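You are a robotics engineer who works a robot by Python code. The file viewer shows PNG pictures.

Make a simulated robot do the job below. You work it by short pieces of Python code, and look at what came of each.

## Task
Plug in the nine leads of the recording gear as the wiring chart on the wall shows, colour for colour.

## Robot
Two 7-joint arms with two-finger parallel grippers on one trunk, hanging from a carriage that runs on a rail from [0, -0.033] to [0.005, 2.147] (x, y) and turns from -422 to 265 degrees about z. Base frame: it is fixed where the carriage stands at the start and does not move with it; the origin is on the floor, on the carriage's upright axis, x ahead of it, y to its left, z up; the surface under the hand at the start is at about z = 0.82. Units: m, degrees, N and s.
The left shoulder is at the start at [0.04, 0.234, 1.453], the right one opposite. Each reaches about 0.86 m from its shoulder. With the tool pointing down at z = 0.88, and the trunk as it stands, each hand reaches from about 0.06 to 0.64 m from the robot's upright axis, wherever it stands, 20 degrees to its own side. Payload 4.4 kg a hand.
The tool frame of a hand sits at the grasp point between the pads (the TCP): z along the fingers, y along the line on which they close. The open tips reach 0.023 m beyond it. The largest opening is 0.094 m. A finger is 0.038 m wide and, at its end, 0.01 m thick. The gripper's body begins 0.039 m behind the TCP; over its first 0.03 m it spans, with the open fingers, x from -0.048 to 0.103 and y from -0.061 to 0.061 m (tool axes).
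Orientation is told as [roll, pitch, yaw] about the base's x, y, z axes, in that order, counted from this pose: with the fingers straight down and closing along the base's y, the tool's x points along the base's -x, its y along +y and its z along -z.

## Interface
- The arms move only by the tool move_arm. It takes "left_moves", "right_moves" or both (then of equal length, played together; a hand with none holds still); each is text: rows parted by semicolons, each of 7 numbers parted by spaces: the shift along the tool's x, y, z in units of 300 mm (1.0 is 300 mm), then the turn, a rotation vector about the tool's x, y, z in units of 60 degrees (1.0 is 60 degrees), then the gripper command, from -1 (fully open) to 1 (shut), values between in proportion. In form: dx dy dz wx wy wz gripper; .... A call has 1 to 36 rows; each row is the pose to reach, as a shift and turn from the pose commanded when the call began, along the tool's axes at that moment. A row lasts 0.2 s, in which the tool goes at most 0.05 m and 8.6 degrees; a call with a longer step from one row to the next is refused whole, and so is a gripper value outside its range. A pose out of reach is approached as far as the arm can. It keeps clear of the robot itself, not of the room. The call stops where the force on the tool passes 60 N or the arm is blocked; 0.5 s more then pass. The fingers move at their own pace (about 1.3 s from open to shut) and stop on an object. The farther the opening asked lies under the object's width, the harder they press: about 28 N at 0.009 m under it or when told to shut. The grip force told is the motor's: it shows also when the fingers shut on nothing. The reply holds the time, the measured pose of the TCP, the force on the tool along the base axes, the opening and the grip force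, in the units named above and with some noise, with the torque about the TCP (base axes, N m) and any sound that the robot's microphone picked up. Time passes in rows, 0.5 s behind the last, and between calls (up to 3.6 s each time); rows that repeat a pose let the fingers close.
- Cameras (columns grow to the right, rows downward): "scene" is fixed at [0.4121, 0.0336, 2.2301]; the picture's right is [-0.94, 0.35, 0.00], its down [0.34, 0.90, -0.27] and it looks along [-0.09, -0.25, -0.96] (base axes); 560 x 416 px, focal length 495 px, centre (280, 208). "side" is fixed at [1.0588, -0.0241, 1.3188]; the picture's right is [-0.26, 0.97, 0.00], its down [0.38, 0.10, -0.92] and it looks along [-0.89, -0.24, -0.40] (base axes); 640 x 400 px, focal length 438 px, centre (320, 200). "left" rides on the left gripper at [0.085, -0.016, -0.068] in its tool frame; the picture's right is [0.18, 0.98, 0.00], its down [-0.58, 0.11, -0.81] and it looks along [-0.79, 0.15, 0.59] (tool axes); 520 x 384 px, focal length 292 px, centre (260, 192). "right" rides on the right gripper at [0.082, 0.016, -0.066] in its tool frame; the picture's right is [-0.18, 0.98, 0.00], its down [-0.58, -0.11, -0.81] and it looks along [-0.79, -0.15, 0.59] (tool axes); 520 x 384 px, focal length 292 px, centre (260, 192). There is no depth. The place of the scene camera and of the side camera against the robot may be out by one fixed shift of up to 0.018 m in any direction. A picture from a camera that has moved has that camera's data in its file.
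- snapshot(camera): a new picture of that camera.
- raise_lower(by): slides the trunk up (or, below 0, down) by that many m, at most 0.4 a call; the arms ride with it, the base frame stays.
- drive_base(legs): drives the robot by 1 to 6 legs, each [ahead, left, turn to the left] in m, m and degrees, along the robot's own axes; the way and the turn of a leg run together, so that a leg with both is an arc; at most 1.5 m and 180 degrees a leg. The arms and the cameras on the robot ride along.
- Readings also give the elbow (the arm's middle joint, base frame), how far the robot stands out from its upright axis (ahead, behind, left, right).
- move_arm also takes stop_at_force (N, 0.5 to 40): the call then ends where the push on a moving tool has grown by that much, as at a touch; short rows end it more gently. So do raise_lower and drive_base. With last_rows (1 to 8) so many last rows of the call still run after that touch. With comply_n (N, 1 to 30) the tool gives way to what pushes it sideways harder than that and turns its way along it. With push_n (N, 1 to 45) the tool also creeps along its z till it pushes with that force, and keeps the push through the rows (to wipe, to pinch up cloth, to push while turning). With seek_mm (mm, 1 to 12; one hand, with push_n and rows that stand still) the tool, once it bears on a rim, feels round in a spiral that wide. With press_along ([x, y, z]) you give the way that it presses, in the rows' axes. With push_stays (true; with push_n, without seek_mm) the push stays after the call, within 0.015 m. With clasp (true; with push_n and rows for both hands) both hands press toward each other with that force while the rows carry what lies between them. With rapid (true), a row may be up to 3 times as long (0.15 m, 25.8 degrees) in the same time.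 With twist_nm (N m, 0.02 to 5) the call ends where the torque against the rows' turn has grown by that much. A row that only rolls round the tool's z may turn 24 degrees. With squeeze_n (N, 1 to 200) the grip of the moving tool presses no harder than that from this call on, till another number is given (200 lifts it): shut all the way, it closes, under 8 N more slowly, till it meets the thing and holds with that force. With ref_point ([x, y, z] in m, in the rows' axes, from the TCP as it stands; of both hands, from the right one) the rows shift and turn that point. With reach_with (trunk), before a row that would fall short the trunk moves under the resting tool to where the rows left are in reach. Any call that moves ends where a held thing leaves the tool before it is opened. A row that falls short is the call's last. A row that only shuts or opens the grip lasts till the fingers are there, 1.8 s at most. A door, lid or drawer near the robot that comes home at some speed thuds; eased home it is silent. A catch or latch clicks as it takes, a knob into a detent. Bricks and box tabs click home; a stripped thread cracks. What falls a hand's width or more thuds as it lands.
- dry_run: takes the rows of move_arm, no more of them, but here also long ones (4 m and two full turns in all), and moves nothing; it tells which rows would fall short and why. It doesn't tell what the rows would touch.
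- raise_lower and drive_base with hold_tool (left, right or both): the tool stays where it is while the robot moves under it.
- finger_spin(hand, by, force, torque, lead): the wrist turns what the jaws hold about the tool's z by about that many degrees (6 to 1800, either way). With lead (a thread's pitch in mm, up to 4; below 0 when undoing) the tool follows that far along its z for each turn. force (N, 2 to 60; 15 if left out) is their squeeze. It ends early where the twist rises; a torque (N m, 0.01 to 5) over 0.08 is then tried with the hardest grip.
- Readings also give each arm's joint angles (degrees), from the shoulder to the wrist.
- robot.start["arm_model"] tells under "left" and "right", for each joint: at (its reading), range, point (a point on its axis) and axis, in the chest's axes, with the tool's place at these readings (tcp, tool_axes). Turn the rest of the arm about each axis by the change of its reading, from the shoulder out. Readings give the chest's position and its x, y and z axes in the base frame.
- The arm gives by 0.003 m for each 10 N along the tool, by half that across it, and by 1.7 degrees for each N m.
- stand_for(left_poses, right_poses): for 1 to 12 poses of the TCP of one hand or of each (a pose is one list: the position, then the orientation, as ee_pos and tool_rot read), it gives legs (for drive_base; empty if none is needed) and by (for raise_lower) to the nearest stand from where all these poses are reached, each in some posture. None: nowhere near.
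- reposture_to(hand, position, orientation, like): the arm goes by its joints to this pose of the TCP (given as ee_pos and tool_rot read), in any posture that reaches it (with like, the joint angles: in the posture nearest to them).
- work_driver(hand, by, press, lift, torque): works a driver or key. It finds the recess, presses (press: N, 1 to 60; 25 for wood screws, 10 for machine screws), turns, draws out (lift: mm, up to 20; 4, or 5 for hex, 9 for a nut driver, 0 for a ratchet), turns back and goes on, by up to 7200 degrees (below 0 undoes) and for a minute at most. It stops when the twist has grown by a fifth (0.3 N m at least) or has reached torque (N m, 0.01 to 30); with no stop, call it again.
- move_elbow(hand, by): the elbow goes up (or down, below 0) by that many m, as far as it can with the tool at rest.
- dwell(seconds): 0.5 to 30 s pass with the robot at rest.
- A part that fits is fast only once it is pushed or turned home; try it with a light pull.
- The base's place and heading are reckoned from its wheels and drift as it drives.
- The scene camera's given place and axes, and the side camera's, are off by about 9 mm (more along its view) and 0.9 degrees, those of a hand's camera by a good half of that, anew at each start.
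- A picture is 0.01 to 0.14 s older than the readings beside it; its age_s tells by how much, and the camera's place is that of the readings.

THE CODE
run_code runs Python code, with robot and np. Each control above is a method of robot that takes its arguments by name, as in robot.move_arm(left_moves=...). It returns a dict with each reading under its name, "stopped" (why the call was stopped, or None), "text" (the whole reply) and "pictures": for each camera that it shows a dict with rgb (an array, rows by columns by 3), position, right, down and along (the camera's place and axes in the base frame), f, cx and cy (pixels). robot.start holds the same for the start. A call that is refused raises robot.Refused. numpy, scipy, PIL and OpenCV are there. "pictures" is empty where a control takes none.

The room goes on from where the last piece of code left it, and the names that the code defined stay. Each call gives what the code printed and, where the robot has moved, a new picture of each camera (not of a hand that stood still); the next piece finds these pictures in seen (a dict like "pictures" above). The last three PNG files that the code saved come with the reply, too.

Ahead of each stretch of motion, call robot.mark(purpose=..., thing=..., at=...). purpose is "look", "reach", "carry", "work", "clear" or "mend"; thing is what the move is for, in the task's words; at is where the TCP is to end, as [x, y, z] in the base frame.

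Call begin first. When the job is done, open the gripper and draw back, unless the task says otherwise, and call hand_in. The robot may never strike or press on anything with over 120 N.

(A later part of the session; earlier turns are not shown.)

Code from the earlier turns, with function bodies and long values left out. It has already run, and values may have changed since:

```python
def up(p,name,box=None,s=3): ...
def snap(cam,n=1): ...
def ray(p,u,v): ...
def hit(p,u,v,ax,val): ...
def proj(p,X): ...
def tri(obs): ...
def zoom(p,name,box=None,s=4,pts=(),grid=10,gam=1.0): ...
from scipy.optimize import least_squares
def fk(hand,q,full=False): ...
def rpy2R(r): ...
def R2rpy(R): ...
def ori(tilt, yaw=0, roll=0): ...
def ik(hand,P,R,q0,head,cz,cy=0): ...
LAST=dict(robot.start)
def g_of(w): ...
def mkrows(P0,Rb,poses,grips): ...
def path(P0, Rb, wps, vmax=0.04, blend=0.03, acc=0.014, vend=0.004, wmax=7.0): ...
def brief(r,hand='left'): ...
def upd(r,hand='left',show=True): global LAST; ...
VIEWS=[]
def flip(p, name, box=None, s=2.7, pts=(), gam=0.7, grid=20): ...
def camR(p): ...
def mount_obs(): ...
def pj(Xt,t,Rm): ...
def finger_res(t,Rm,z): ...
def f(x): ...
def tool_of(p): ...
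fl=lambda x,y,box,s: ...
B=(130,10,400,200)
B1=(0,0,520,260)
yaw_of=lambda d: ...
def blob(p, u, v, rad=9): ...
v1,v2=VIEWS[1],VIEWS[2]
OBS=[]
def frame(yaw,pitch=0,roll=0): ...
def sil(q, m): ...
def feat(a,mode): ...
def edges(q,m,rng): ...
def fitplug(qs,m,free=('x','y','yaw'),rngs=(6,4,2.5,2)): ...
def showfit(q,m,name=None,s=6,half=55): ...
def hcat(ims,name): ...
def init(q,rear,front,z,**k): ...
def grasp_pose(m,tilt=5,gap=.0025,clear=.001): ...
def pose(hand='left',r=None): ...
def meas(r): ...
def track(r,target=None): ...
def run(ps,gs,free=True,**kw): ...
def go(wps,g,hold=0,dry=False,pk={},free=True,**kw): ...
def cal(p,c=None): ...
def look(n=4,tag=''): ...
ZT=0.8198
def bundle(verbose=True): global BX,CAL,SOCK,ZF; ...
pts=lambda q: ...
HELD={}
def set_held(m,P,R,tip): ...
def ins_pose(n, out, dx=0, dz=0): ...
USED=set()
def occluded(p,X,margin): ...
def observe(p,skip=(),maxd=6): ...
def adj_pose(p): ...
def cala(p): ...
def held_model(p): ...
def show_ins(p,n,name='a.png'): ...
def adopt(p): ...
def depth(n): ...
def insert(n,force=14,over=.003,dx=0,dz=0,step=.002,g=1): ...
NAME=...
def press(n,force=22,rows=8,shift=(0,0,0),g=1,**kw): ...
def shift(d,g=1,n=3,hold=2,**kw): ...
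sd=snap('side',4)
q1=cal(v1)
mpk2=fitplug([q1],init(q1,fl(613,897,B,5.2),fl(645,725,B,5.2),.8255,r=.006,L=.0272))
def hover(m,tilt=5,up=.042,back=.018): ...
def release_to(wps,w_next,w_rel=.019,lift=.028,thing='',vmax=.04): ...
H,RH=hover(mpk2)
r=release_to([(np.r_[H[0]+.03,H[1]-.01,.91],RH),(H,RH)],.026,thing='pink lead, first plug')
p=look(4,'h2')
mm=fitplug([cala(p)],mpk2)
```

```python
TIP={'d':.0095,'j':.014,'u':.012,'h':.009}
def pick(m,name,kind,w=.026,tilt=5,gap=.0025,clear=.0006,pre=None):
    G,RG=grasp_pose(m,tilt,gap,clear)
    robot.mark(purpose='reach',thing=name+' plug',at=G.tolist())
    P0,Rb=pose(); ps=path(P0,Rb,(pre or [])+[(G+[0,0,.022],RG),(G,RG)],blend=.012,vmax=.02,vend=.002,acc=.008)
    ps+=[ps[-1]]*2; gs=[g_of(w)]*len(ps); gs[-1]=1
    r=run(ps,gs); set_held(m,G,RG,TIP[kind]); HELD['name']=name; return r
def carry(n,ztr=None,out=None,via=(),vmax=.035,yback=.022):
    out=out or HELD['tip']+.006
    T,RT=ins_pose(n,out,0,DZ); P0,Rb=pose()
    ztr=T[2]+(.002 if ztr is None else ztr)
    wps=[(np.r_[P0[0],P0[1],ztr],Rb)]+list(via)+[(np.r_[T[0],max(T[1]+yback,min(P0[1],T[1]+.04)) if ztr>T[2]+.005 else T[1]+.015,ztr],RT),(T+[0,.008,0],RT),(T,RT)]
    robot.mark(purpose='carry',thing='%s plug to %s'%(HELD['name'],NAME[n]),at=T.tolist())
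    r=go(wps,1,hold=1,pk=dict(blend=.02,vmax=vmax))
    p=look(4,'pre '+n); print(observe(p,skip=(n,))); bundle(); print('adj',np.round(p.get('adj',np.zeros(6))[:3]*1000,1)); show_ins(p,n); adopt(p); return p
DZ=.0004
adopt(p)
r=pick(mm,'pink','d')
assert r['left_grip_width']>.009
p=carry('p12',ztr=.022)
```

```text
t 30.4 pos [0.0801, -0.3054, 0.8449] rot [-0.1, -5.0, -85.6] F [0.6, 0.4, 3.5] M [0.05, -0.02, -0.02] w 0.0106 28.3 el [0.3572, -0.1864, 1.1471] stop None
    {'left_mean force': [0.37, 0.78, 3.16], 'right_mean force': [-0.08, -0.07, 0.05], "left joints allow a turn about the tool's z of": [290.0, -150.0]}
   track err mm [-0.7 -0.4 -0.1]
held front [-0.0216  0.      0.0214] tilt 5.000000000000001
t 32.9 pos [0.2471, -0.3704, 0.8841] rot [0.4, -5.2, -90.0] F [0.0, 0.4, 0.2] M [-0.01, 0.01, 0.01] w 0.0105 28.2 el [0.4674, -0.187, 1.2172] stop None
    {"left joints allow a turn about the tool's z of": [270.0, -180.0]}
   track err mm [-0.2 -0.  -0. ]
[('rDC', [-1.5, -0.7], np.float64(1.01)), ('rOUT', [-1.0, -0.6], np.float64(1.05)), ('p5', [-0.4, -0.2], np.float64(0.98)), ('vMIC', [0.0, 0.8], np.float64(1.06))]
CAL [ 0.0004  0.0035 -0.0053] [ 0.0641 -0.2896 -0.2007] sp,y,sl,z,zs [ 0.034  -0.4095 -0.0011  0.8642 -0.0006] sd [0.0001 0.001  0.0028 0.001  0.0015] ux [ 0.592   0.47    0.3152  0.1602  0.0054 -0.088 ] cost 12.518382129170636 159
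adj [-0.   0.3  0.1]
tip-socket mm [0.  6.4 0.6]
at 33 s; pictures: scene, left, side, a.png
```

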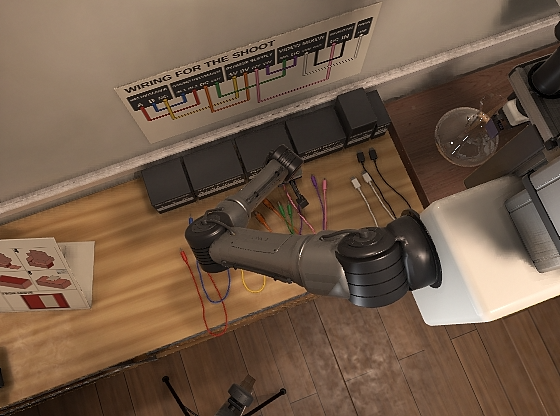

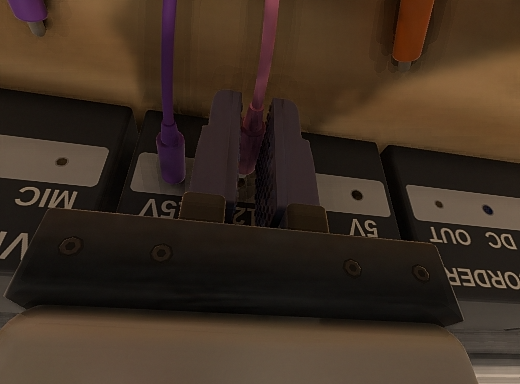

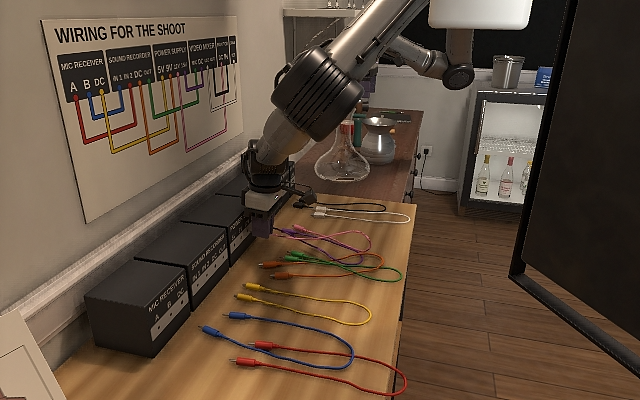

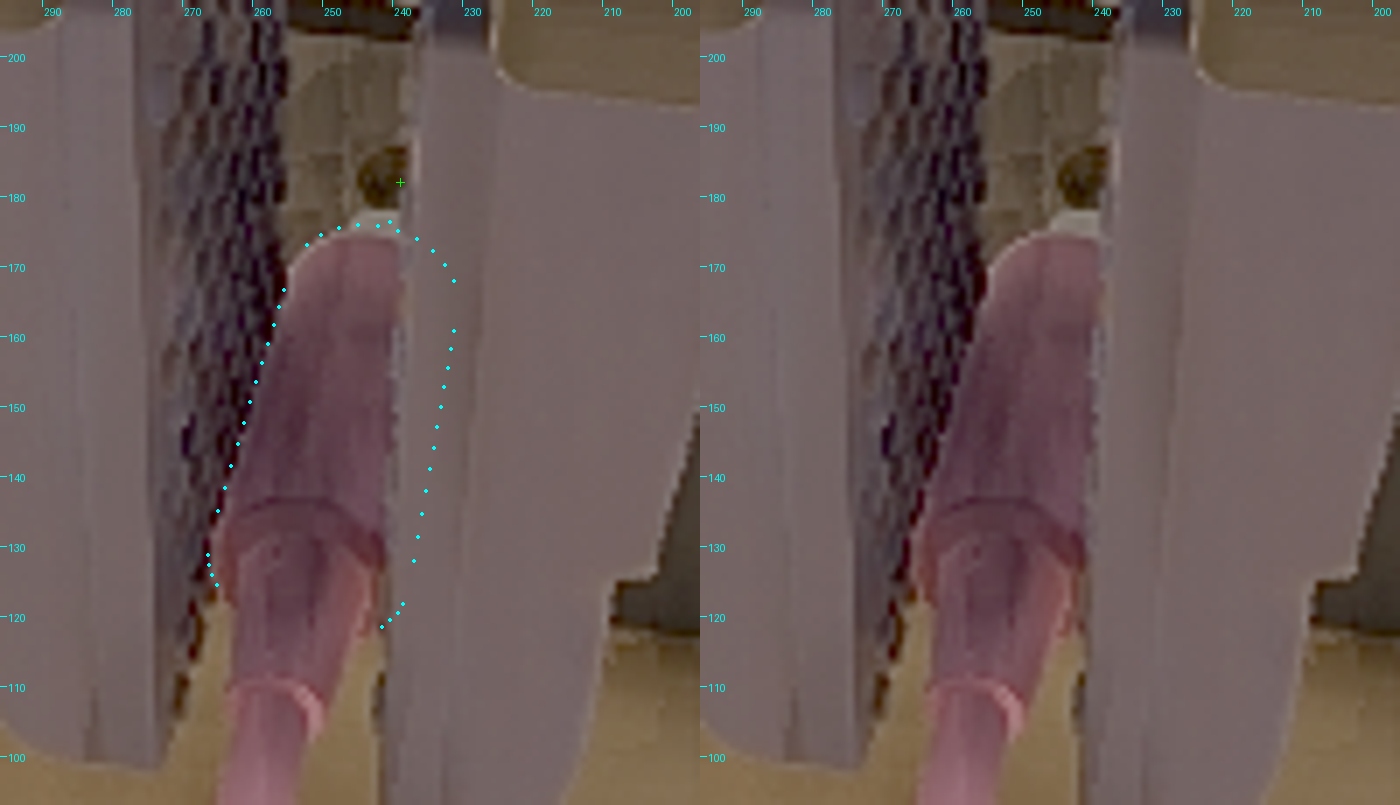

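```python
def insert(n,force=22,over=.016,dx=0,dz=None,step=.003,slope=.18,ramp=.003,xs=0.):
    dz=DZ if dz is None else dz
    P0,Rb=pose(); out0=(P0+Rb@HELD['f']-SOCK[n])[1]
    o1=min(out0,HELD['tip']+.003)
    outs=[o1]+list(np.arange(o1-.002,-over-1e-4,-step))
    ps=[ins_pose(n,o,dx+xs*max(0,ramp-o),dz+slope*max(0,ramp-o)) for o in outs]
    robot.mark(purpose='work',thing='press the %s plug home in %s'%(HELD.get('name',''),NAME[n]),at=ins_pose(n,0)[0].tolist())
    r=run(ps,[1]*len(ps),free=False,stop_at_force=force); e=depth(n); return r,e
def tug(n,f=3.,k=1.8):
    Fy=LAST['left_wrist_force'][1]; b=(Fy+f)/k/1000
    robot.mark(purpose='work',thing='light pull on the %s plug'%HELD['name'],at=pose()[0].tolist())
    r=shift([0,b,-.1*b],n=2,hold=3); e=depth(n); return r,e
r,e=insert('p12')
if r.get('heard')=='snap' : r,e=tug('p12')
```

```text
t 35.9 pos [0.2471, -0.3887, 0.8842] rot [-0.1, -3.9, -90.0] F [1.3, 8.1, 0.9] M [0.09, -0.03, 0.02] w 0.0105 27.7 el [0.4597, -0.1983, 1.2197] stop stopped in row 10 (left hand): the force on the tool changed by as much as was asked; the commanded pose now lies on the row's line, as far along as the tool got
    {"left joints allow a turn about the tool's z of": [260.0, -180.0], 'heard': 'snap', 'stopped in row 10 (left hand)': "the force on the tool changed by as much as was asked; the commanded pose now lies on the row's line, as far along as the tool got"}
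   shoulder-socket mm [ 0.  -1.5  0.2]
t 37.0 pos [0.247, -0.3884, 0.8837] rot [0.1, -5.0, -89.9] F [1.7, -1.5, -1.4] M [0.01, -0.04, 0.01] w 0.0105 27.9 el [0.4591, -0.1959, 1.2124] stop None
    {'left_mean force': [1.47, -0.66, -0.88], 'right_mean force': [0.29, 0.01, -0.31], "left joints allow a turn about the tool's z of": [260.0, -180.0]}
   shoulder-socket mm [-0.1 -1.7 -0. ]
at 37 s; pictures: scene, left, side
```

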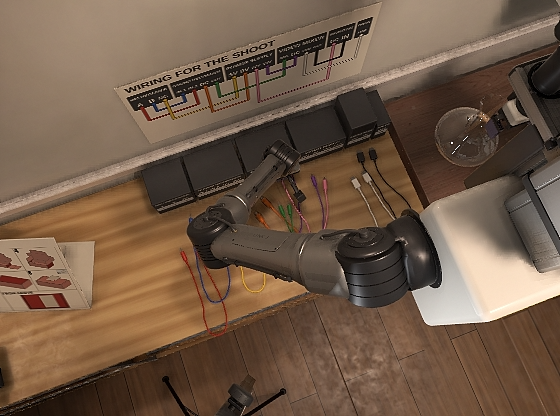

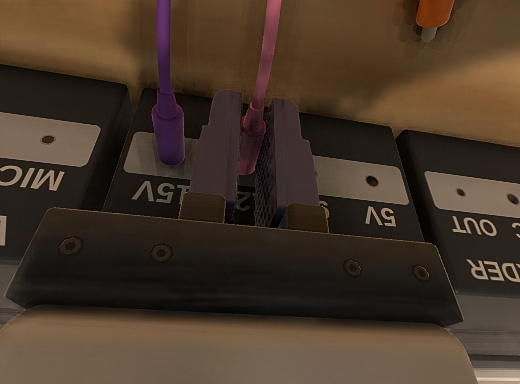

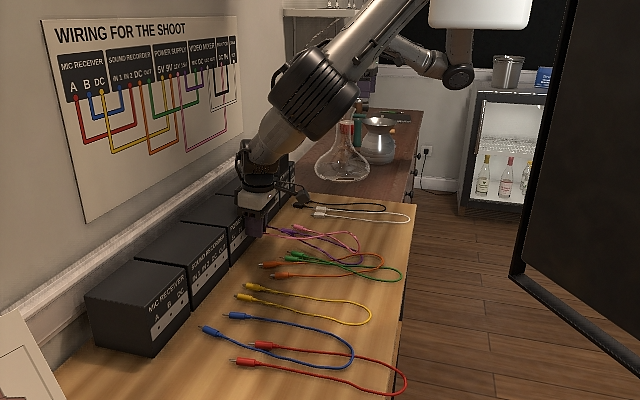

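```python
USED.add('p12')
p=look(6,'in p12'); print(observe(p)); bundle(); print(p.get('adj')); show_ins(p,'p12')
q=cala(p)
mm=dict(C=SOCK['p15']+[0,.0136,0],yaw=0,pitch=0,r=.006,L=.0272)
m2=fitplug([q],mm,free=('y','x','yaw')); print(m2['C']-mm['C'],m2)
pv=VIEWS[-2]; m3=fitplug([cala(pv),q],mm,free=('y','x','z','yaw')); print(m3['C']-mm['C'],m3)
hcat([showfit(q,mm,half=50,s=7),showfit(cala(pv),mm,half=50,s=7)],'b.png')
```

```text
[('rOUT', [-1.5, 0.9], np.float64(1.03)), ('p5', [-1.2, 0.9], np.float64(0.97)), ('vMIC', [1.8, 1.2], np.float64(0.99))]
CAL [ 0.0004  0.0036 -0.0053] [ 0.0808 -0.2795 -0.1646] sp,y,sl,z,zs [ 0.034  -0.4099 -0.002   0.8641 -0.0008] sd [0.0001 0.001  0.0028 0.001  0.0015] ux [ 0.592   0.4703  0.3154  0.1602  0.0052 -0.088 ] cost 14.652345108601267 171
[-0.0001  0.0009  0.0002  0.0002  0.0005 -0.    ]
tip-socket mm [-0.2 -9.9  0.3]
[0.0002 0.0004 0.    ] {'C': array([ 0.2135, -0.3959,  0.8641]), 'yaw': np.float64(-0.16681751441477868), 'pitch': 0, 'r': 0.006, 'L': 0.0272, 'err': 0.1346278773304531}
[ 0.0002  0.0004 -0.    ] {'C': array([ 0.2136, -0.3959,  0.8641]), 'yaw': np.float64(-0.19854972967732082), 'pitch': 0, 'r': 0.006, 'L': 0.0272, 'err': 0.18874928292484747}
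at 37 s; pictures: a.png, b.png
```

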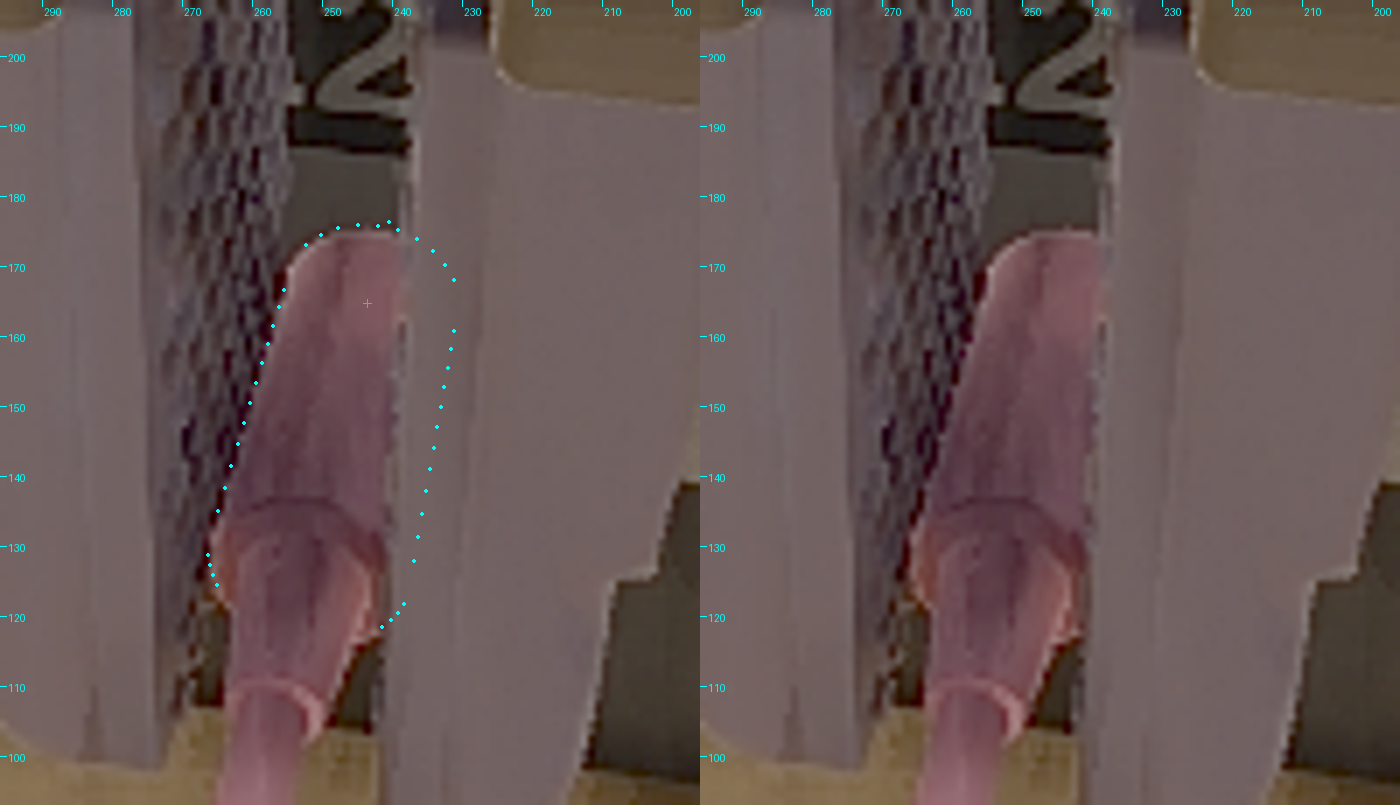

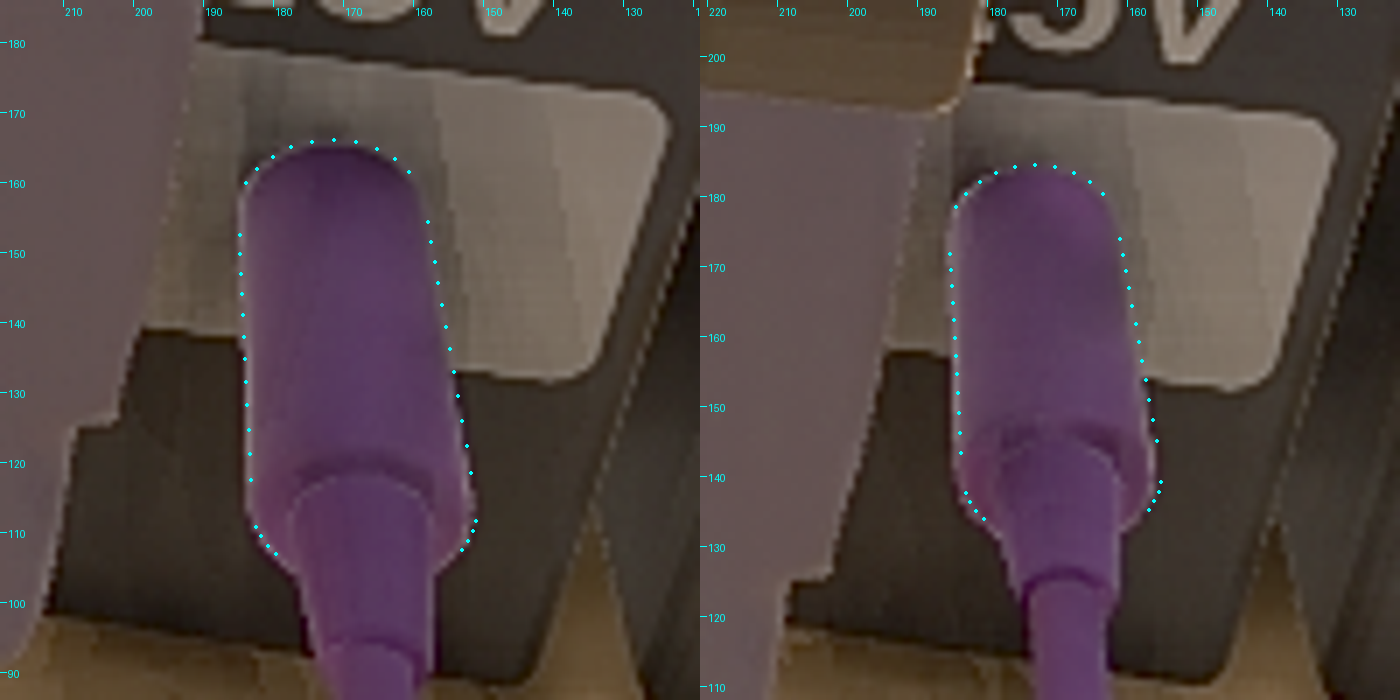

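```python
r=shift([0,.0013,0],n=1,hold=2); depth('p12')
h2=[v for v in VIEWS if v['tag']=='h2'][0]; qh=cala(h2); q1=cala(v1)
def boxinit(q,rear,front,hw,hh,L):
    m=init(q,fl(*rear,B1,2.7),fl(*front,B1,2.7),ZT+2*hh,hw=hw,hh=hh,L=L); m['C'][2]=ZT+hh-.0003; return m
mw1=fitplug([qh],boxinit(qh,(953,572),(938,452),.008,.004,.028),free=('x','y','yaw','hw','L')); print(mw1)
mw2=fitplug([qh],boxinit(qh,(1187,607),(1142,478),.008,.004,.028),free=('x','y','yaw','hw','L')); print(mw2)
mb1=fitplug([qh],boxinit(qh,(1147,340),(1144,280),.0095,.005,.026),free=('x','y','yaw','hw','L')); print(mb1)
mb1=fitplug([qh,q1],mb1,free=('x','y','z','yaw','hw','L','hh')); print(mb1)
mb2=dict(mb1); mb2.update({k:v for k,v in boxinit(qh,(1337,392),(1315,319),.0095,mb1['hh'],.026).items() if k in('C','yaw')}); mb2=fitplug([qh],mb2); print(mb2)
hcat([showfit(qh,mw1,s=6),showfit(qh,mw2,s=6)],'a.png'); hcat([showfit(qh,mb1,half=35,s=7),showfit(q1,mb1,half=35,s=7),showfit(qh,mb2,half=35,s=7)],'b.png')
```

```text
t 37.7 pos [0.2463, -0.3866, 0.883] rot [0.1, -5.3, -89.8] F [2.7, -5.1, -2.7] M [0.0, -0.06, 0.08] w 0.0105 28.0 el [0.4605, -0.1936, 1.2138] stop None
    {'left_mean force': [2.48, -4.39, -2.61], 'right_mean force': [-0.27, -0.29, -0.04], "left joints allow a turn about the tool's z of": [270.0, -180.0]}
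   shoulder-socket mm [-0.8  0.1 -0.1]
{'C': array([ 0.0399, -0.2969,  0.8235]), 'yaw': np.float64(7.570711130608356), 'hw': np.float64(0.008484727364116151), 'hh': 0.004, 'L': np.float64(0.02826732693054049), 'err': 0.06428159136348732}
{'C': array([ 0.0021, -0.302 ,  0.8235]), 'yaw': np.float64(7.7075121231837045), 'hw': np.float64(0.00858657516725335), 'hh': 0.004, 'L': np.float64(0.028284268706841673), 'err': 0.0782390042299283}
{'C': array([-0.0071, -0.3688,  0.8245]), 'yaw': np.float64(-8.340300963997425), 'hw': np.float64(0.008489855012641462), 'hh': 0.005, 'L': np.float64(0.02500041060725989), 'err': 0.07531894561087478}
{'C': array([-0.0071, -0.3686,  0.8246]), 'yaw': np.float64(-8.118095725733117), 'hw': np.float64(0.008669437873468789), 'hh': np.float64(0.004521980901538293), 'L': np.float64(0.02609519419627321), 'err': 0.15152241700539418}
{'C': array([-0.0443, -0.3643,  0.824 ]), 'yaw': np.float64(-7.829176916473815), 'hw': np.float64(0.008669437873468789), 'hh': np.float64(0.004521980901538293), 'L': np.float64(0.02609519419627321), 'err': 0.4008167658435776}
at 38 s; pictures: scene, side, a.png, b.png
```

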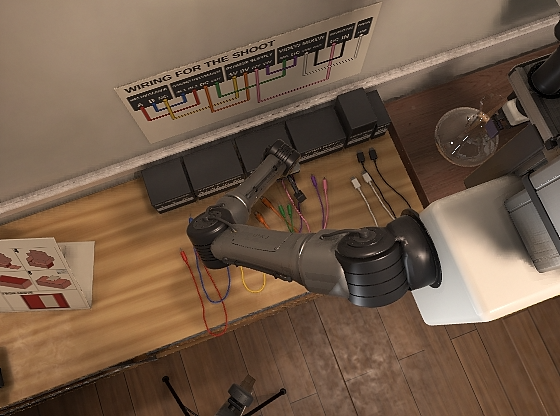

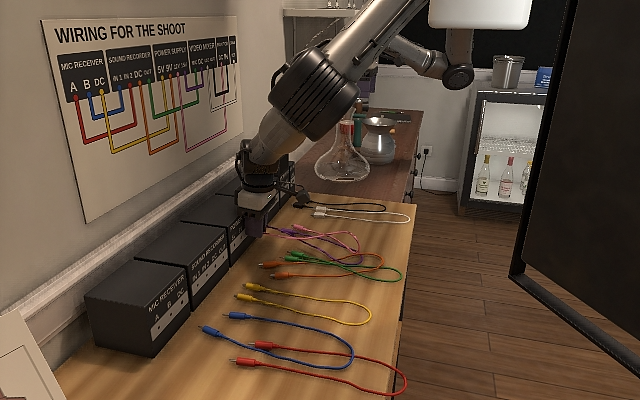

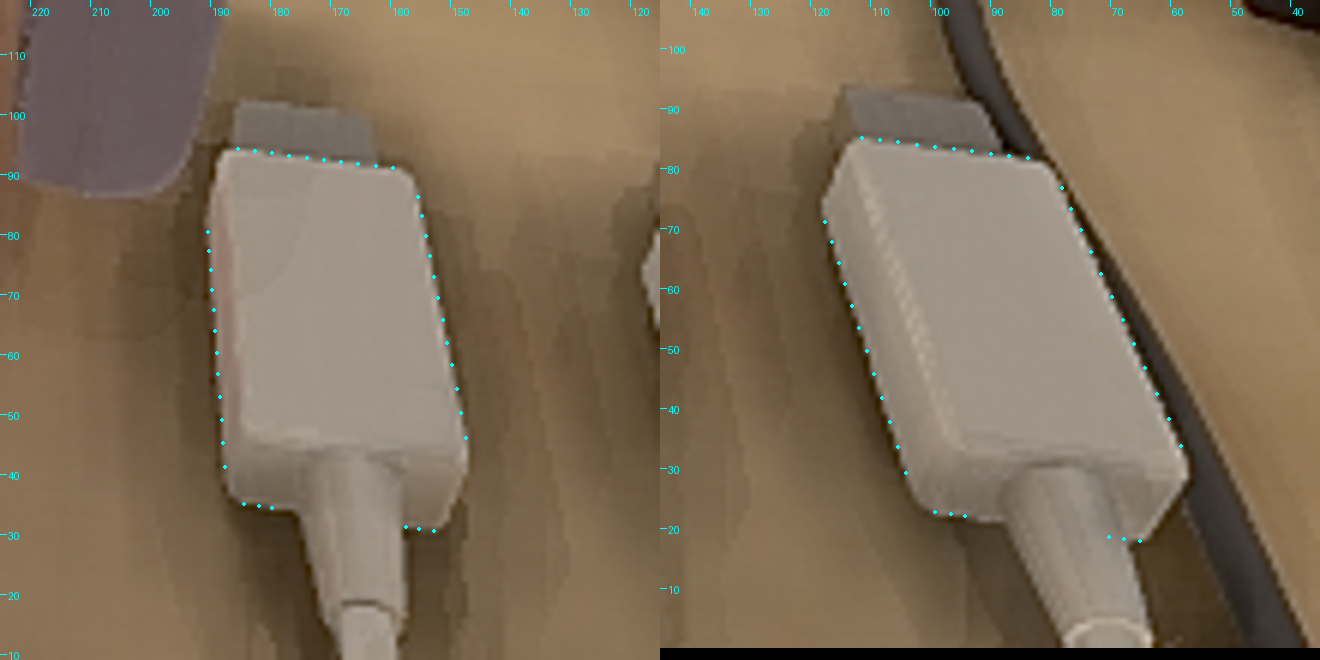

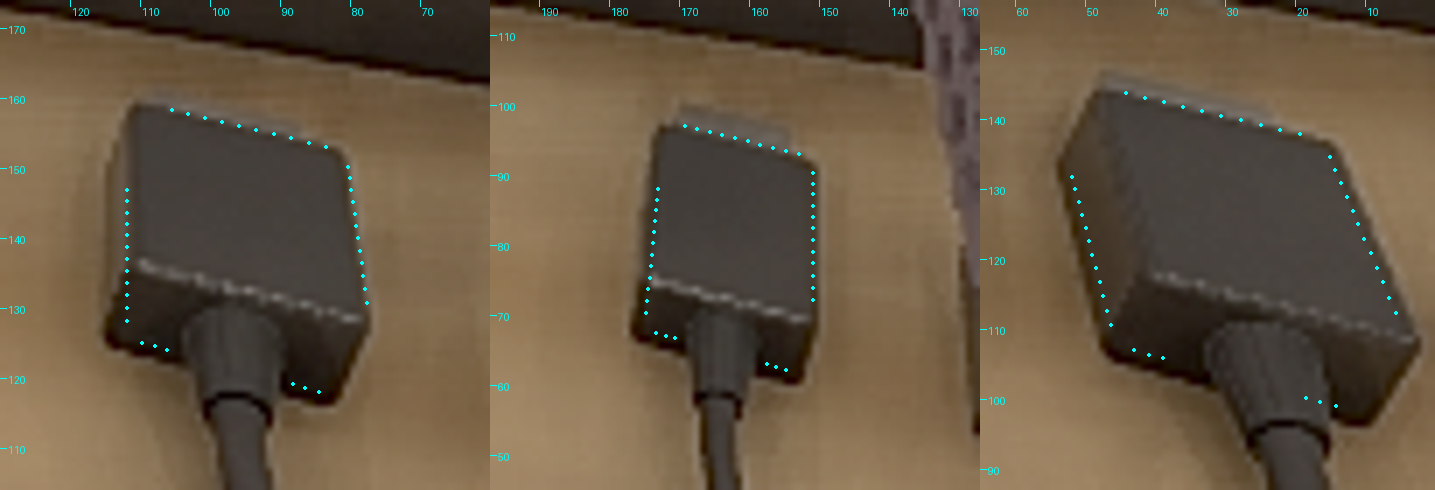

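```python
def boxof(q,m,half):
    c=proj(q,m['C']); return [int(b) for b in (max(c[0]-half,0),max(c[1]-half,0),min(c[0]+half,520),min(c[1]+half,384))]
CS=[(-1,1,1),(-1,-1,1),(-1,1,-1),(-1,-1,-1),(1,1,1),(1,-1,1),(1,1,-1)]
def cornerfit(q,m,px,half,s,off):
    bx=boxof(q,m,half); U=np.array([fl(x-off,y,bx,s) for x,y in px])
    def f(x):
        d,sd,u=frame(x[2]); C=np.array([x[0],x[1],ZT-.0003+x[5]])
        return (proj(q,[C+d*a*x[3]/2+sd*b*x[4]+u*c*x[5] for a,b,c in CS])-U).ravel()
    o=least_squares(f,[*m['C'][:2],m['yaw'],m['L'],m['hw'],m['hh']],x_scale=[.001,.001,3,.001,.001,.001]); print(o.x,np.round(o.fun,1)); x=o.x
    return dict(C=np.array([x[0],x[1],ZT-.0003+x[5]]),yaw=x[2],L=x[3],hw=x[4],hh=x[5])
a=cornerfit(qh,mw1,[(243,432),(467,462),(229,501),(443,533),(222,149),(414,173),(207,215)],55,6,0)
b=cornerfit(qh,mw2,[(957,447),(1189,470),(918,511),(1141,543),(857,137),(1047,162),(823,205)],55,6,660)
c=cornerfit(qh,mb1,[(139,263),(372,323),(104,341),(334,406),(131,100),(349,151),(108,175)],35,7,0)
d=cornerfit(qh,mb2,[(1155,275),(1421,342),(1103,354),(1371,427),(1097,90),(1334,141),(1058,160)],35,7,980)
bx=boxof(qh,mw1,55)
for xy in [(237,101),(371,116)]:
    X=hit(qh,*fl(*xy,bx,6),2,a['C'][2]+.00225); dd,ss,_=frame(a['yaw']); print((X-a['C'])@dd-a['L']/2,(X-a['C'])@ss)
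bx=boxof(q1,mb1,35)
for xy in [(680,103),(791,130)]:
    X=hit(q1,*fl(xy[0]-490,xy[1],bx,7),2,c['C'][2]+.00225); dd,ss,_=frame(c['yaw']); print((X-c['C'])@dd-c['L']/2,(X-c['C'])@ss)
mw1,mw2,mb1,mb2=a,b,c,d
q2=cala(v2)
for xy in [(282,90),(400,90),(385,137),(268,137),(547,96),(677,96),(656,141),(529,141)]: print(hit(q2,*fl(*xy,(0,0,160,220),6),1,SOCK['vUSB'][1]))
```

```text
[ 0.0401 -0.2964  7.2744  0.0271  0.0082  0.0045] [-0.3  0.2 -0.2 -0.3  0.3  0.2  0.   0.  -0.   0.1  0.3  0.  -0.1 -0.1]
[ 0.0024 -0.3013  7.3238  0.0272  0.0079  0.0046] [-0.1  1.1  0.2 -0.7 -0.4  0.  -0.1 -0.2  0.7 -0.   0.1  0.  -0.2 -0.2]
[-0.0062 -0.3684 -7.8579  0.0266  0.0096  0.0049] [ 0.5  0.2 -0.1 -0.1 -0.2 -0.1 -0.2  0.1 -0.5  0.   0.3  0.1  0.1 -0.1]
[-0.044  -0.3633 -7.6315  0.0267  0.0094  0.0048] [ 0.4  0.1 -0.2 -0.3 -0.6 -0.   0.3  0.2  0.1  0.5 -0.  -0.2  0.1 -0.3]
0.007930952938894923 0.006036425952544519
0.008150327119955584 -0.006179347353456299
0.006944914310930243 0.006562721306528499
0.007014763224106671 -0.007321078925142376
[ 0.0995 -0.4096  0.8673]
[ 0.0848 -0.4096  0.8676]
[ 0.0849 -0.4096  0.8612]
[ 0.0996 -0.4096  0.8609]
[ 0.0662 -0.4096  0.8671]
[ 0.0499 -0.4096  0.8675]
[ 0.0504 -0.4096  0.8613]
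[ 0.0665 -0.4096  0.861 ]
at 38 s; pictures: none, as the robot has not moved
```

```python
TIP.update(u=.008,h=.007)
def release_to(wps,w_next,w_rel=.019,lift=.028,thing='',vmax=.04,back=.006):
    P0,Rb=pose(); Fy=LAST['left_wrist_force'][1]
    robot.mark(purpose='clear',thing='let go of the %s plug'%HELD.get('name',''),at=(P0+[0,0,lift]).tolist())
    run([(P0,Rb)],[g_of(w_rel)],free=False)
    P0,Rb=pose()
    robot.mark(purpose='reach',thing=thing,at=np.array(wps[-1][0]).tolist())
    return go([(P0+[0,back,lift],Rb)]+wps,lambda i,n:g_of(w_rel if i<3 else w_next),hold=1,pk=dict(blend=.014,vmax=vmax))
def refit(m,tag='hover',**kw):
    p=look(4,tag); o=observe(p); print(o)
    if o: bundle(False)
    adopt(p); q=cala(p); mm=fitplug([q],m,**kw); print('plug',mm['C'],round(mm['yaw'],1),'moved',np.round((mm['C']-m['C'])*1000,1),'err',round(mm['err'],2))
    flip(p,'a.png',(0,0,520,260)); showfit(q,mm,'b.png',s=5); return mm
H,RH=hover(mw1); print(H)
r=release_to([(np.r_[H[0]+.04,H[1]-.01,.912],RH),(H,RH)],.028,thing='white lead, first plug')
mw1=refit(mw1)
```

```text
[ 0.0366 -0.2687  0.8874]
t 39.4 pos [0.2461, -0.3867, 0.883] rot [0.1, -5.3, -89.8] F [0.0, -0.7, -0.7] M [0.0, -0.04, -0.04] w 0.0183 0.1 el [0.4605, -0.1936, 1.2138] stop None
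    {'left_mean force': [0.2, -0.08, 0.45], 'right_mean force': [0.23, 0.04, 0.01], "left joints allow a turn about the tool's z of": [260.0, -180.0]}
t 41.8 pos [0.0366, -0.2654, 0.8883] rot [-0.1, -4.8, -82.8] F [0.5, 0.5, -0.1] M [0.03, 0.02, 0.0] w 0.0276 0.1 el [0.3409, -0.1795, 1.138] stop None
    {"left joints allow a turn about the tool's z of": [310.0, -140.0]}
   track err mm [0.1 3.1 1.1]
[('rOUT', [-1.4, -0.3], np.float64(1.15))]
plug [ 0.0397 -0.2965  0.824 ] 7.4 moved [-0.4 -0.1  0. ] err 0.18
at 42 s; pictures: scene, left, side, a.png, b.png
```

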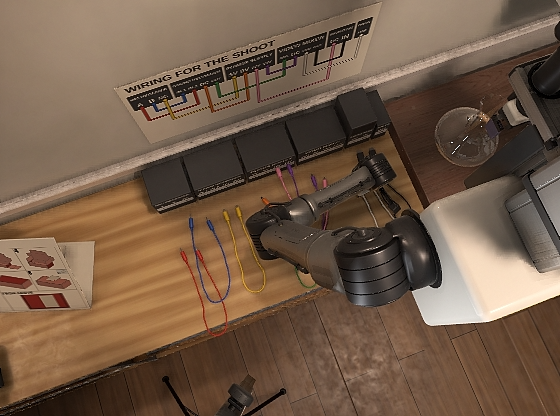

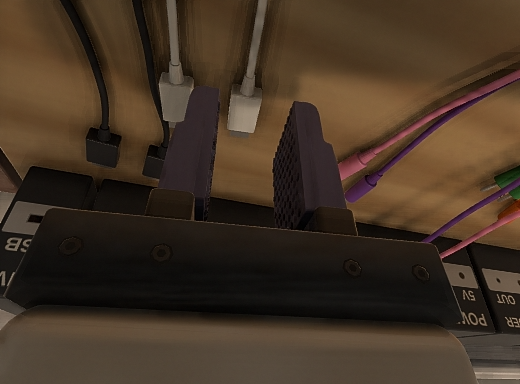

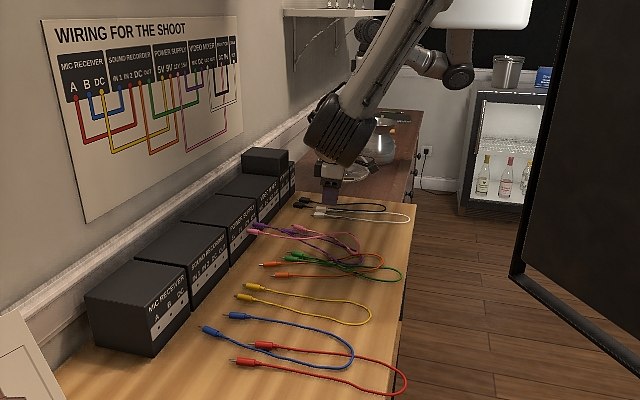

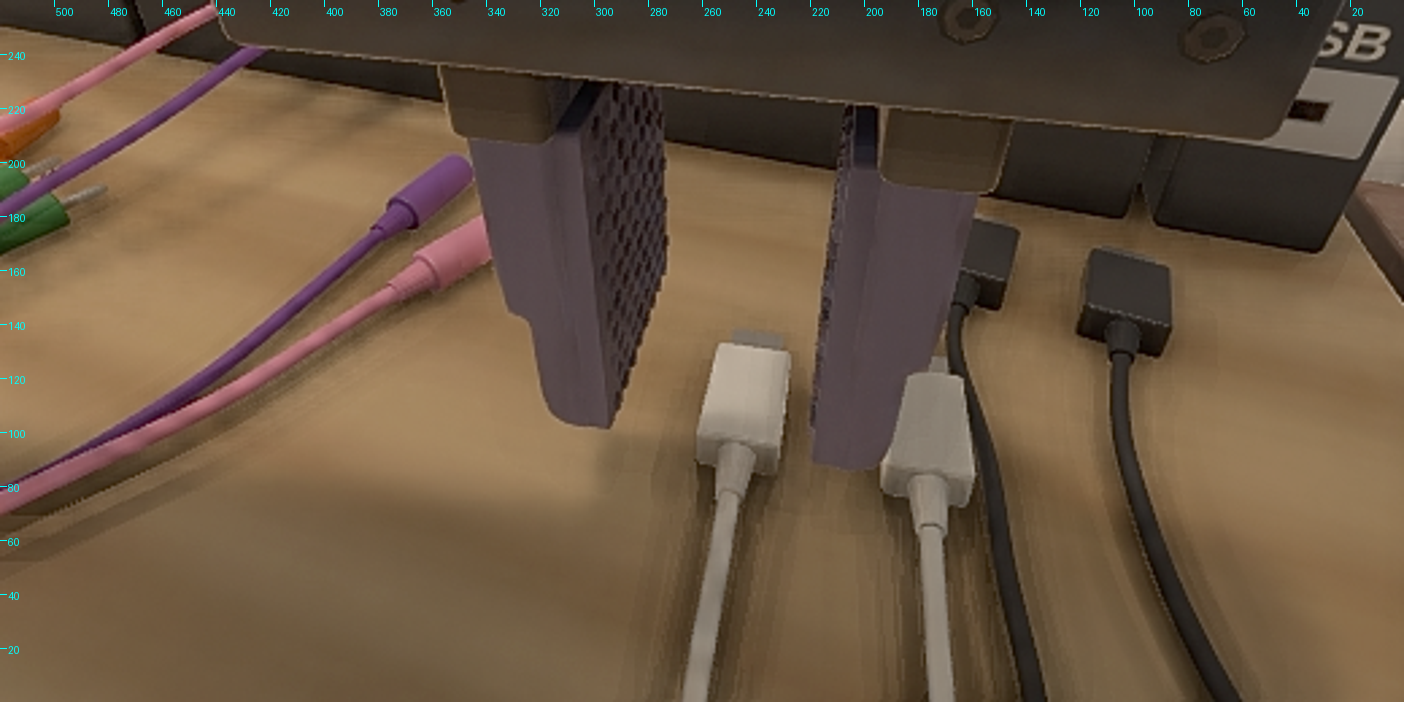

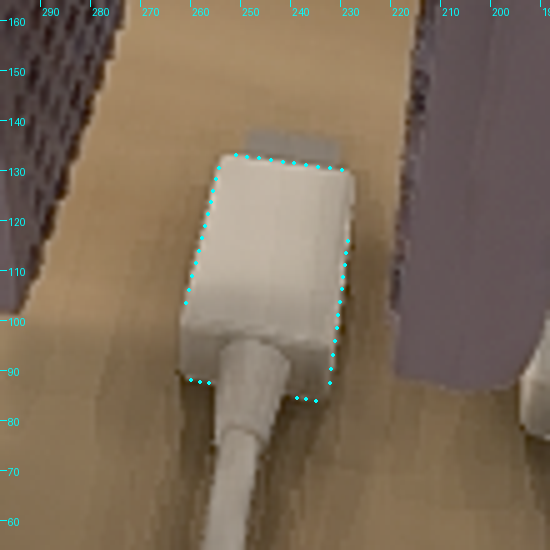

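```python
r=pick(mw1,'white','u',w=.028,clear=.0008)
assert r['left_grip_width']>.013
p=carry('vUSB')
```

```text
t 43.9 pos [0.0377, -0.2843, 0.8461] rot [-0.1, -4.9, -82.9] F [-0.3, -0.2, 0.7] M [-0.04, 0.03, 0.01] w 0.0158 28.0 el [0.3246, -0.1825, 1.1296] stop None
    {'left_mean force': [-0.11, -0.12, -0.1], 'right_mean force': [-0.03, 0.02, -0.06], "left joints allow a turn about the tool's z of": [300.0, -140.0]}
   track err mm [-0.5  2.5  0.9]
held front [-0.0215  0.      0.0231] tilt 5.0
t 45.8 pos [0.0917, -0.373, 0.886] rot [-0.2, -4.9, -90.0] F [0.3, -0.7, -0.4] M [-0.02, -0.01, 0.02] w 0.0158 27.6 el [0.3641, -0.2205, 1.1684] stop None
    {"left joints allow a turn about the tool's z of": [280.0, -160.0]}
   track err mm [-0.2 -0.5  0.7]
[('vMIC', [-0.1, -0.5], np.float64(1.0)), ('mDC', [-0.2, -1.3], np.float64(1.02))]
CAL [ 0.0004  0.0035 -0.0053] [ 0.0634 -0.2829 -0.1905] sp,y,sl,z,zs [ 0.034  -0.41   -0.0022  0.864  -0.0005] sd [0.0001 0.001  0.0026 0.0009 0.0014] ux [ 0.592   0.4704  0.3154  0.1602  0.0052 -0.088 ] cost 15.564733440340746 189
adj [ 0.1 -0.2  0.2]
tip-socket mm [0.  5.6 0.9]
at 46 s; pictures: scene, left, side, a.png
```

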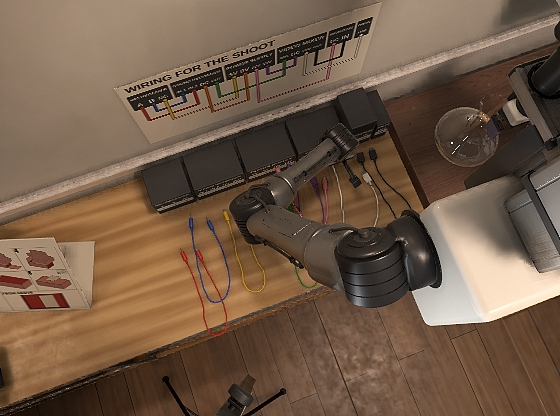

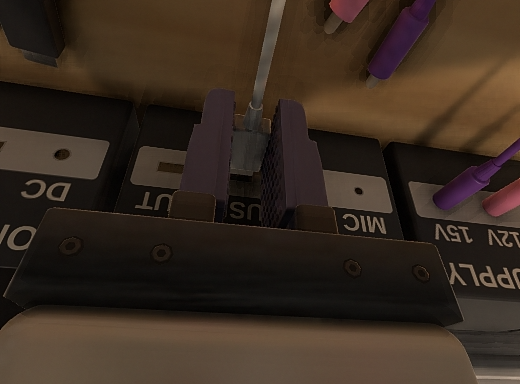

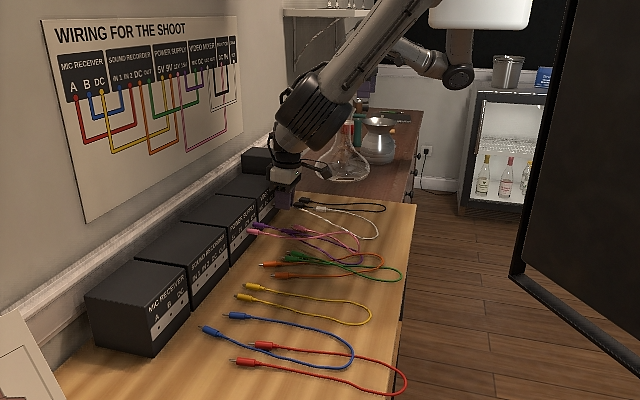

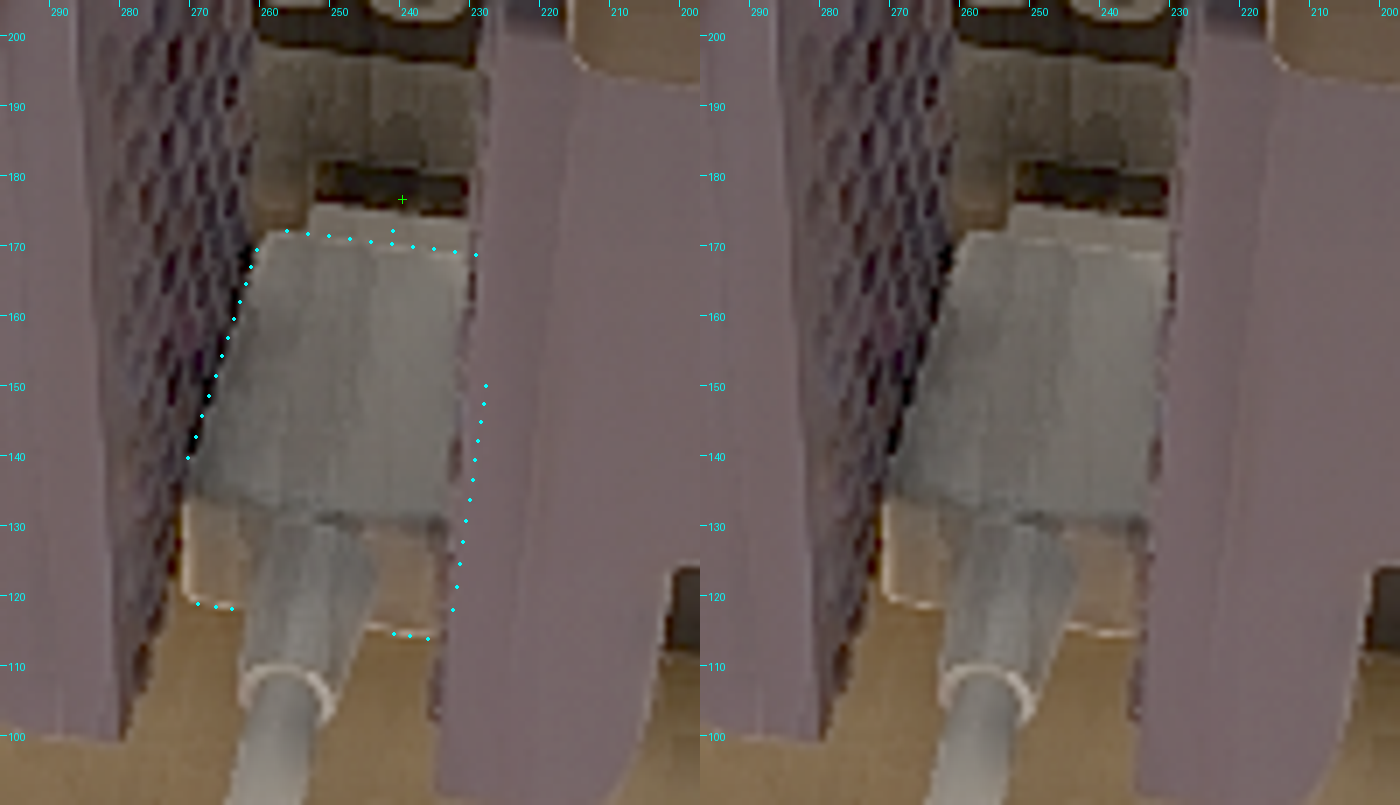

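```python
def tug(n,f=3.,k=1.7):
    Fy=LAST['left_wrist_force'][1]; b=(max(Fy,0)+f)/k/1000
    robot.mark(purpose='work',thing='light pull on the %s plug'%HELD['name'],at=pose()[0].tolist())
    r=shift([0,b,-.12*b],n=2,hold=3); e=depth(n); return r,e
def verify(n):
    USED.add(n); p=look(4,'in '+n); observe(p); bundle(False); show_ins(p,n); adopt(p)
    print('   seated gap mm',round(1000*((adj_pose(p)[0]+adj_pose(p)[1]@HELD['f']-SOCK[n])[1]),1)); return p
r,e=insert('vUSB',dz=.0002)
if r.get('heard')=='snap' : r,e=tug('vUSB')
p=verify('vUSB')
```

```text
t 48.5 pos [0.0912, -0.3846, 0.8862] rot [-0.3, -4.0, -90.2] F [2.0, 7.3, 0.4] M [0.11, -0.06, 0.06] w 0.0158 28.8 el [0.3581, -0.2323, 1.176] stop stopped in row 10 (left hand): the force on the tool changed by as much as was asked; the commanded pose now lies on the row's line, as far along as the tool got
    {"left joints allow a turn about the tool's z of": [270.0, -160.0], 'heard': 'snap', 'stopped in row 10 (left hand)': "the force on the tool changed by as much as was asked; the commanded pose now lies on the row's line, as far along as the tool got"}
   shoulder-socket mm [-0.9  2.4  1.1]
t 49.6 pos [0.0912, -0.3842, 0.8857] rot [-0.2, -5.1, -90.3] F [0.2, 0.0, -1.3] M [0.04, -0.04, -0.02] w 0.0158 27.9 el [0.3582, -0.2275, 1.1749] stop None
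    {'left_mean force': [0.38, 0.57, -0.76], 'right_mean force': [-0.06, 0.0, 0.31], "left joints allow a turn about the tool's z of": [270.0, -160.0]}
   shoulder-socket mm [-0.9  2.4  1. ]
tip-socket mm [-0.4 -6.2  1.4]
   seated gap mm 1.8
at 50 s; pictures: scene, left, side, a.png
```

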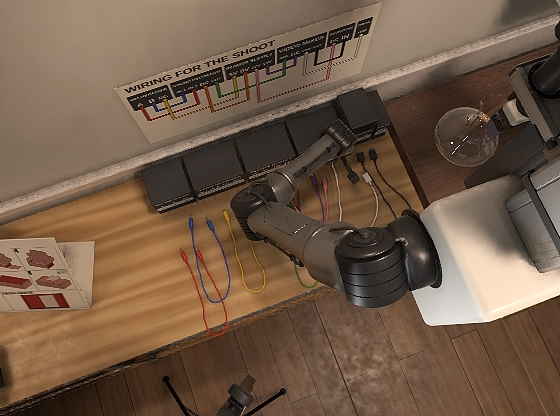

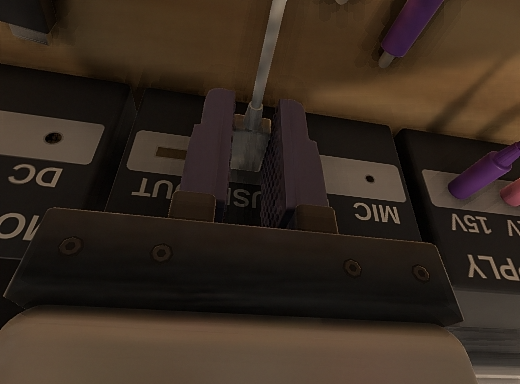

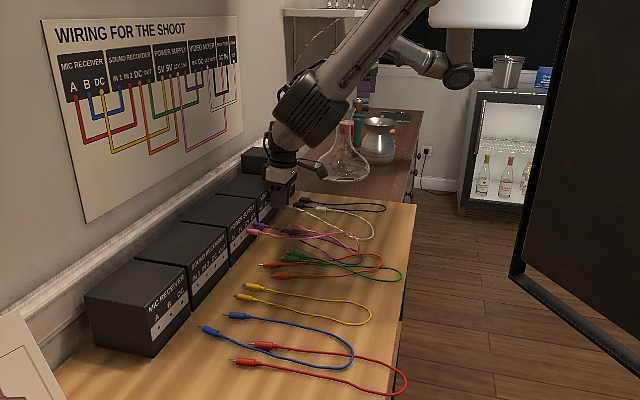

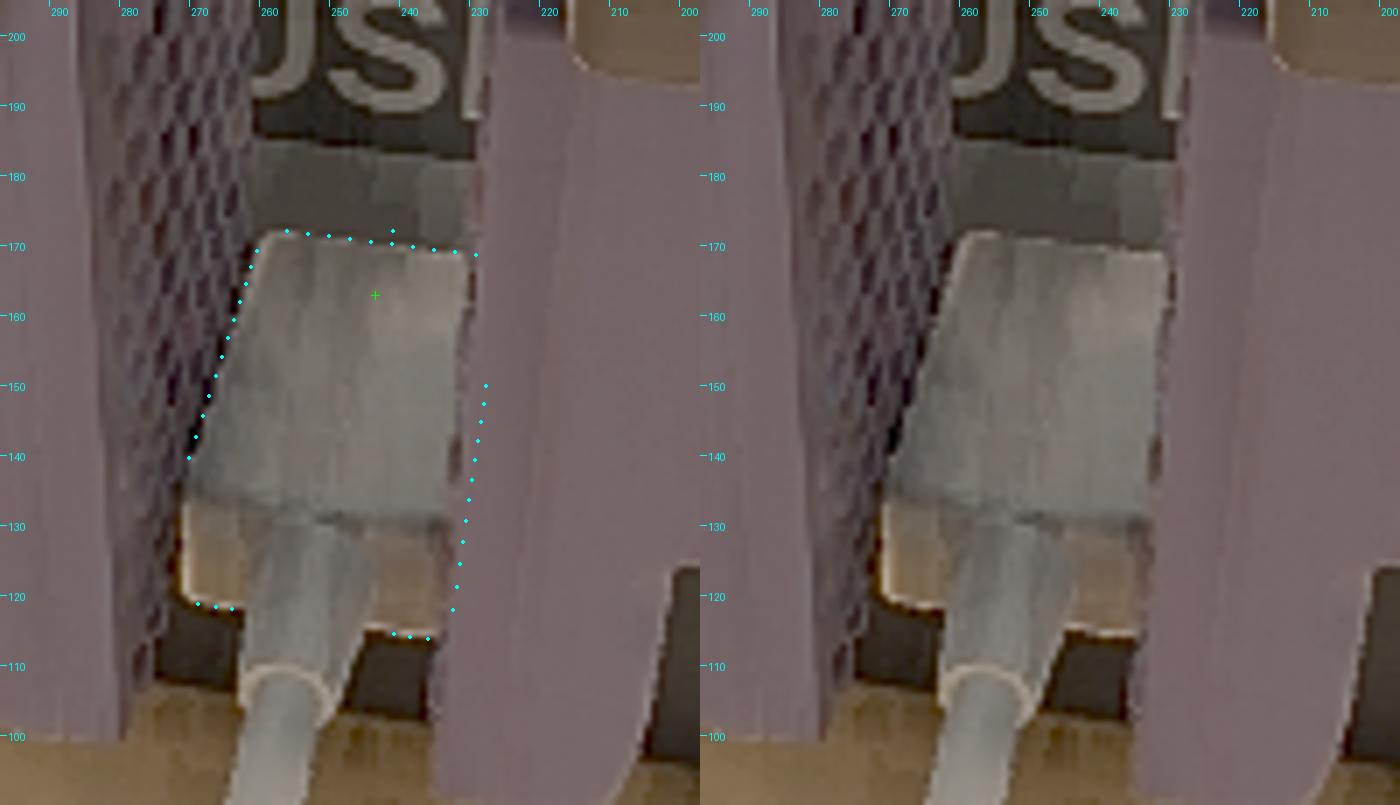

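```python
def tug(n,f=2.5,k=1.7,play=.002):
    Fy=LAST['left_wrist_force'][1]; b=(max(Fy,0)+f)/k/1000+play
    robot.mark(purpose='work',thing='light pull on the %s plug'%HELD['name'],at=pose()[0].tolist())
    r=shift([0,b,-.12*b],n=2,hold=3); e=depth(n); return r,e
r=shift([0,.002,-.0003],n=1,hold=2); depth('vUSB')
assert r['left_mean force'][1]<-1.2
H,RH=hover(mw2,back=.012); print(H)
r=release_to([(np.r_[H[0]+.03,H[1]-.02,.908],RH),(H,RH)],.026,w_rel=.023,thing='white lead, second plug')
mw2=refit(mw2)
```

```text
t 50.3 pos [0.0923, -0.3842, 0.8857] rot [-0.2, -5.3, -90.2] F [-0.3, -2.7, -1.1] M [-0.04, 0.02, -0.04] w 0.0158 28.0 el [0.3582, -0.2275, 1.1749] stop None
    {'left_mean force': [-0.04, -3.55, -2.15], 'right_mean force': [0.17, -0.09, -0.23], "left joints allow a turn about the tool's z of": [280.0, -160.0]}
   shoulder-socket mm [0.6 2.1 1. ]
[-0.0004 -0.2797  0.8874]
t 52.0 pos [0.0922, -0.3843, 0.8857] rot [-0.2, -5.2, -90.2] F [0.0, 0.0, 0.0] M [0.01, 0.0, 0.0] w 0.023 0.0 el [0.3582, -0.2275, 1.1749] stop None
    {'left_mean force': [-0.1, -0.24, -0.18], 'right_mean force': [-0.48, -0.1, -0.18], "left joints allow a turn about the tool's z of": [270.0, -160.0]}
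t 53.8 pos [-0.0025, -0.2751, 0.8876] rot [0.0, -5.1, -82.8] F [0.0, 0.2, -0.3] M [0.0, 0.02, 0.02] w 0.0257 0.0 el [0.3059, -0.1867, 1.1333] stop None
    {"left joints allow a turn about the tool's z of": [300.0, -130.0]}
   track err mm [-1.4  4.8  0. ]
[('p5', [-1.1, 0.3], np.float64(1.09))]
plug [ 0.0017 -0.3024  0.8241] 7.4 moved [-0.7 -1.1  0. ] err 0.19
at 54 s; pictures: scene, left, side, a.png, b.png
```

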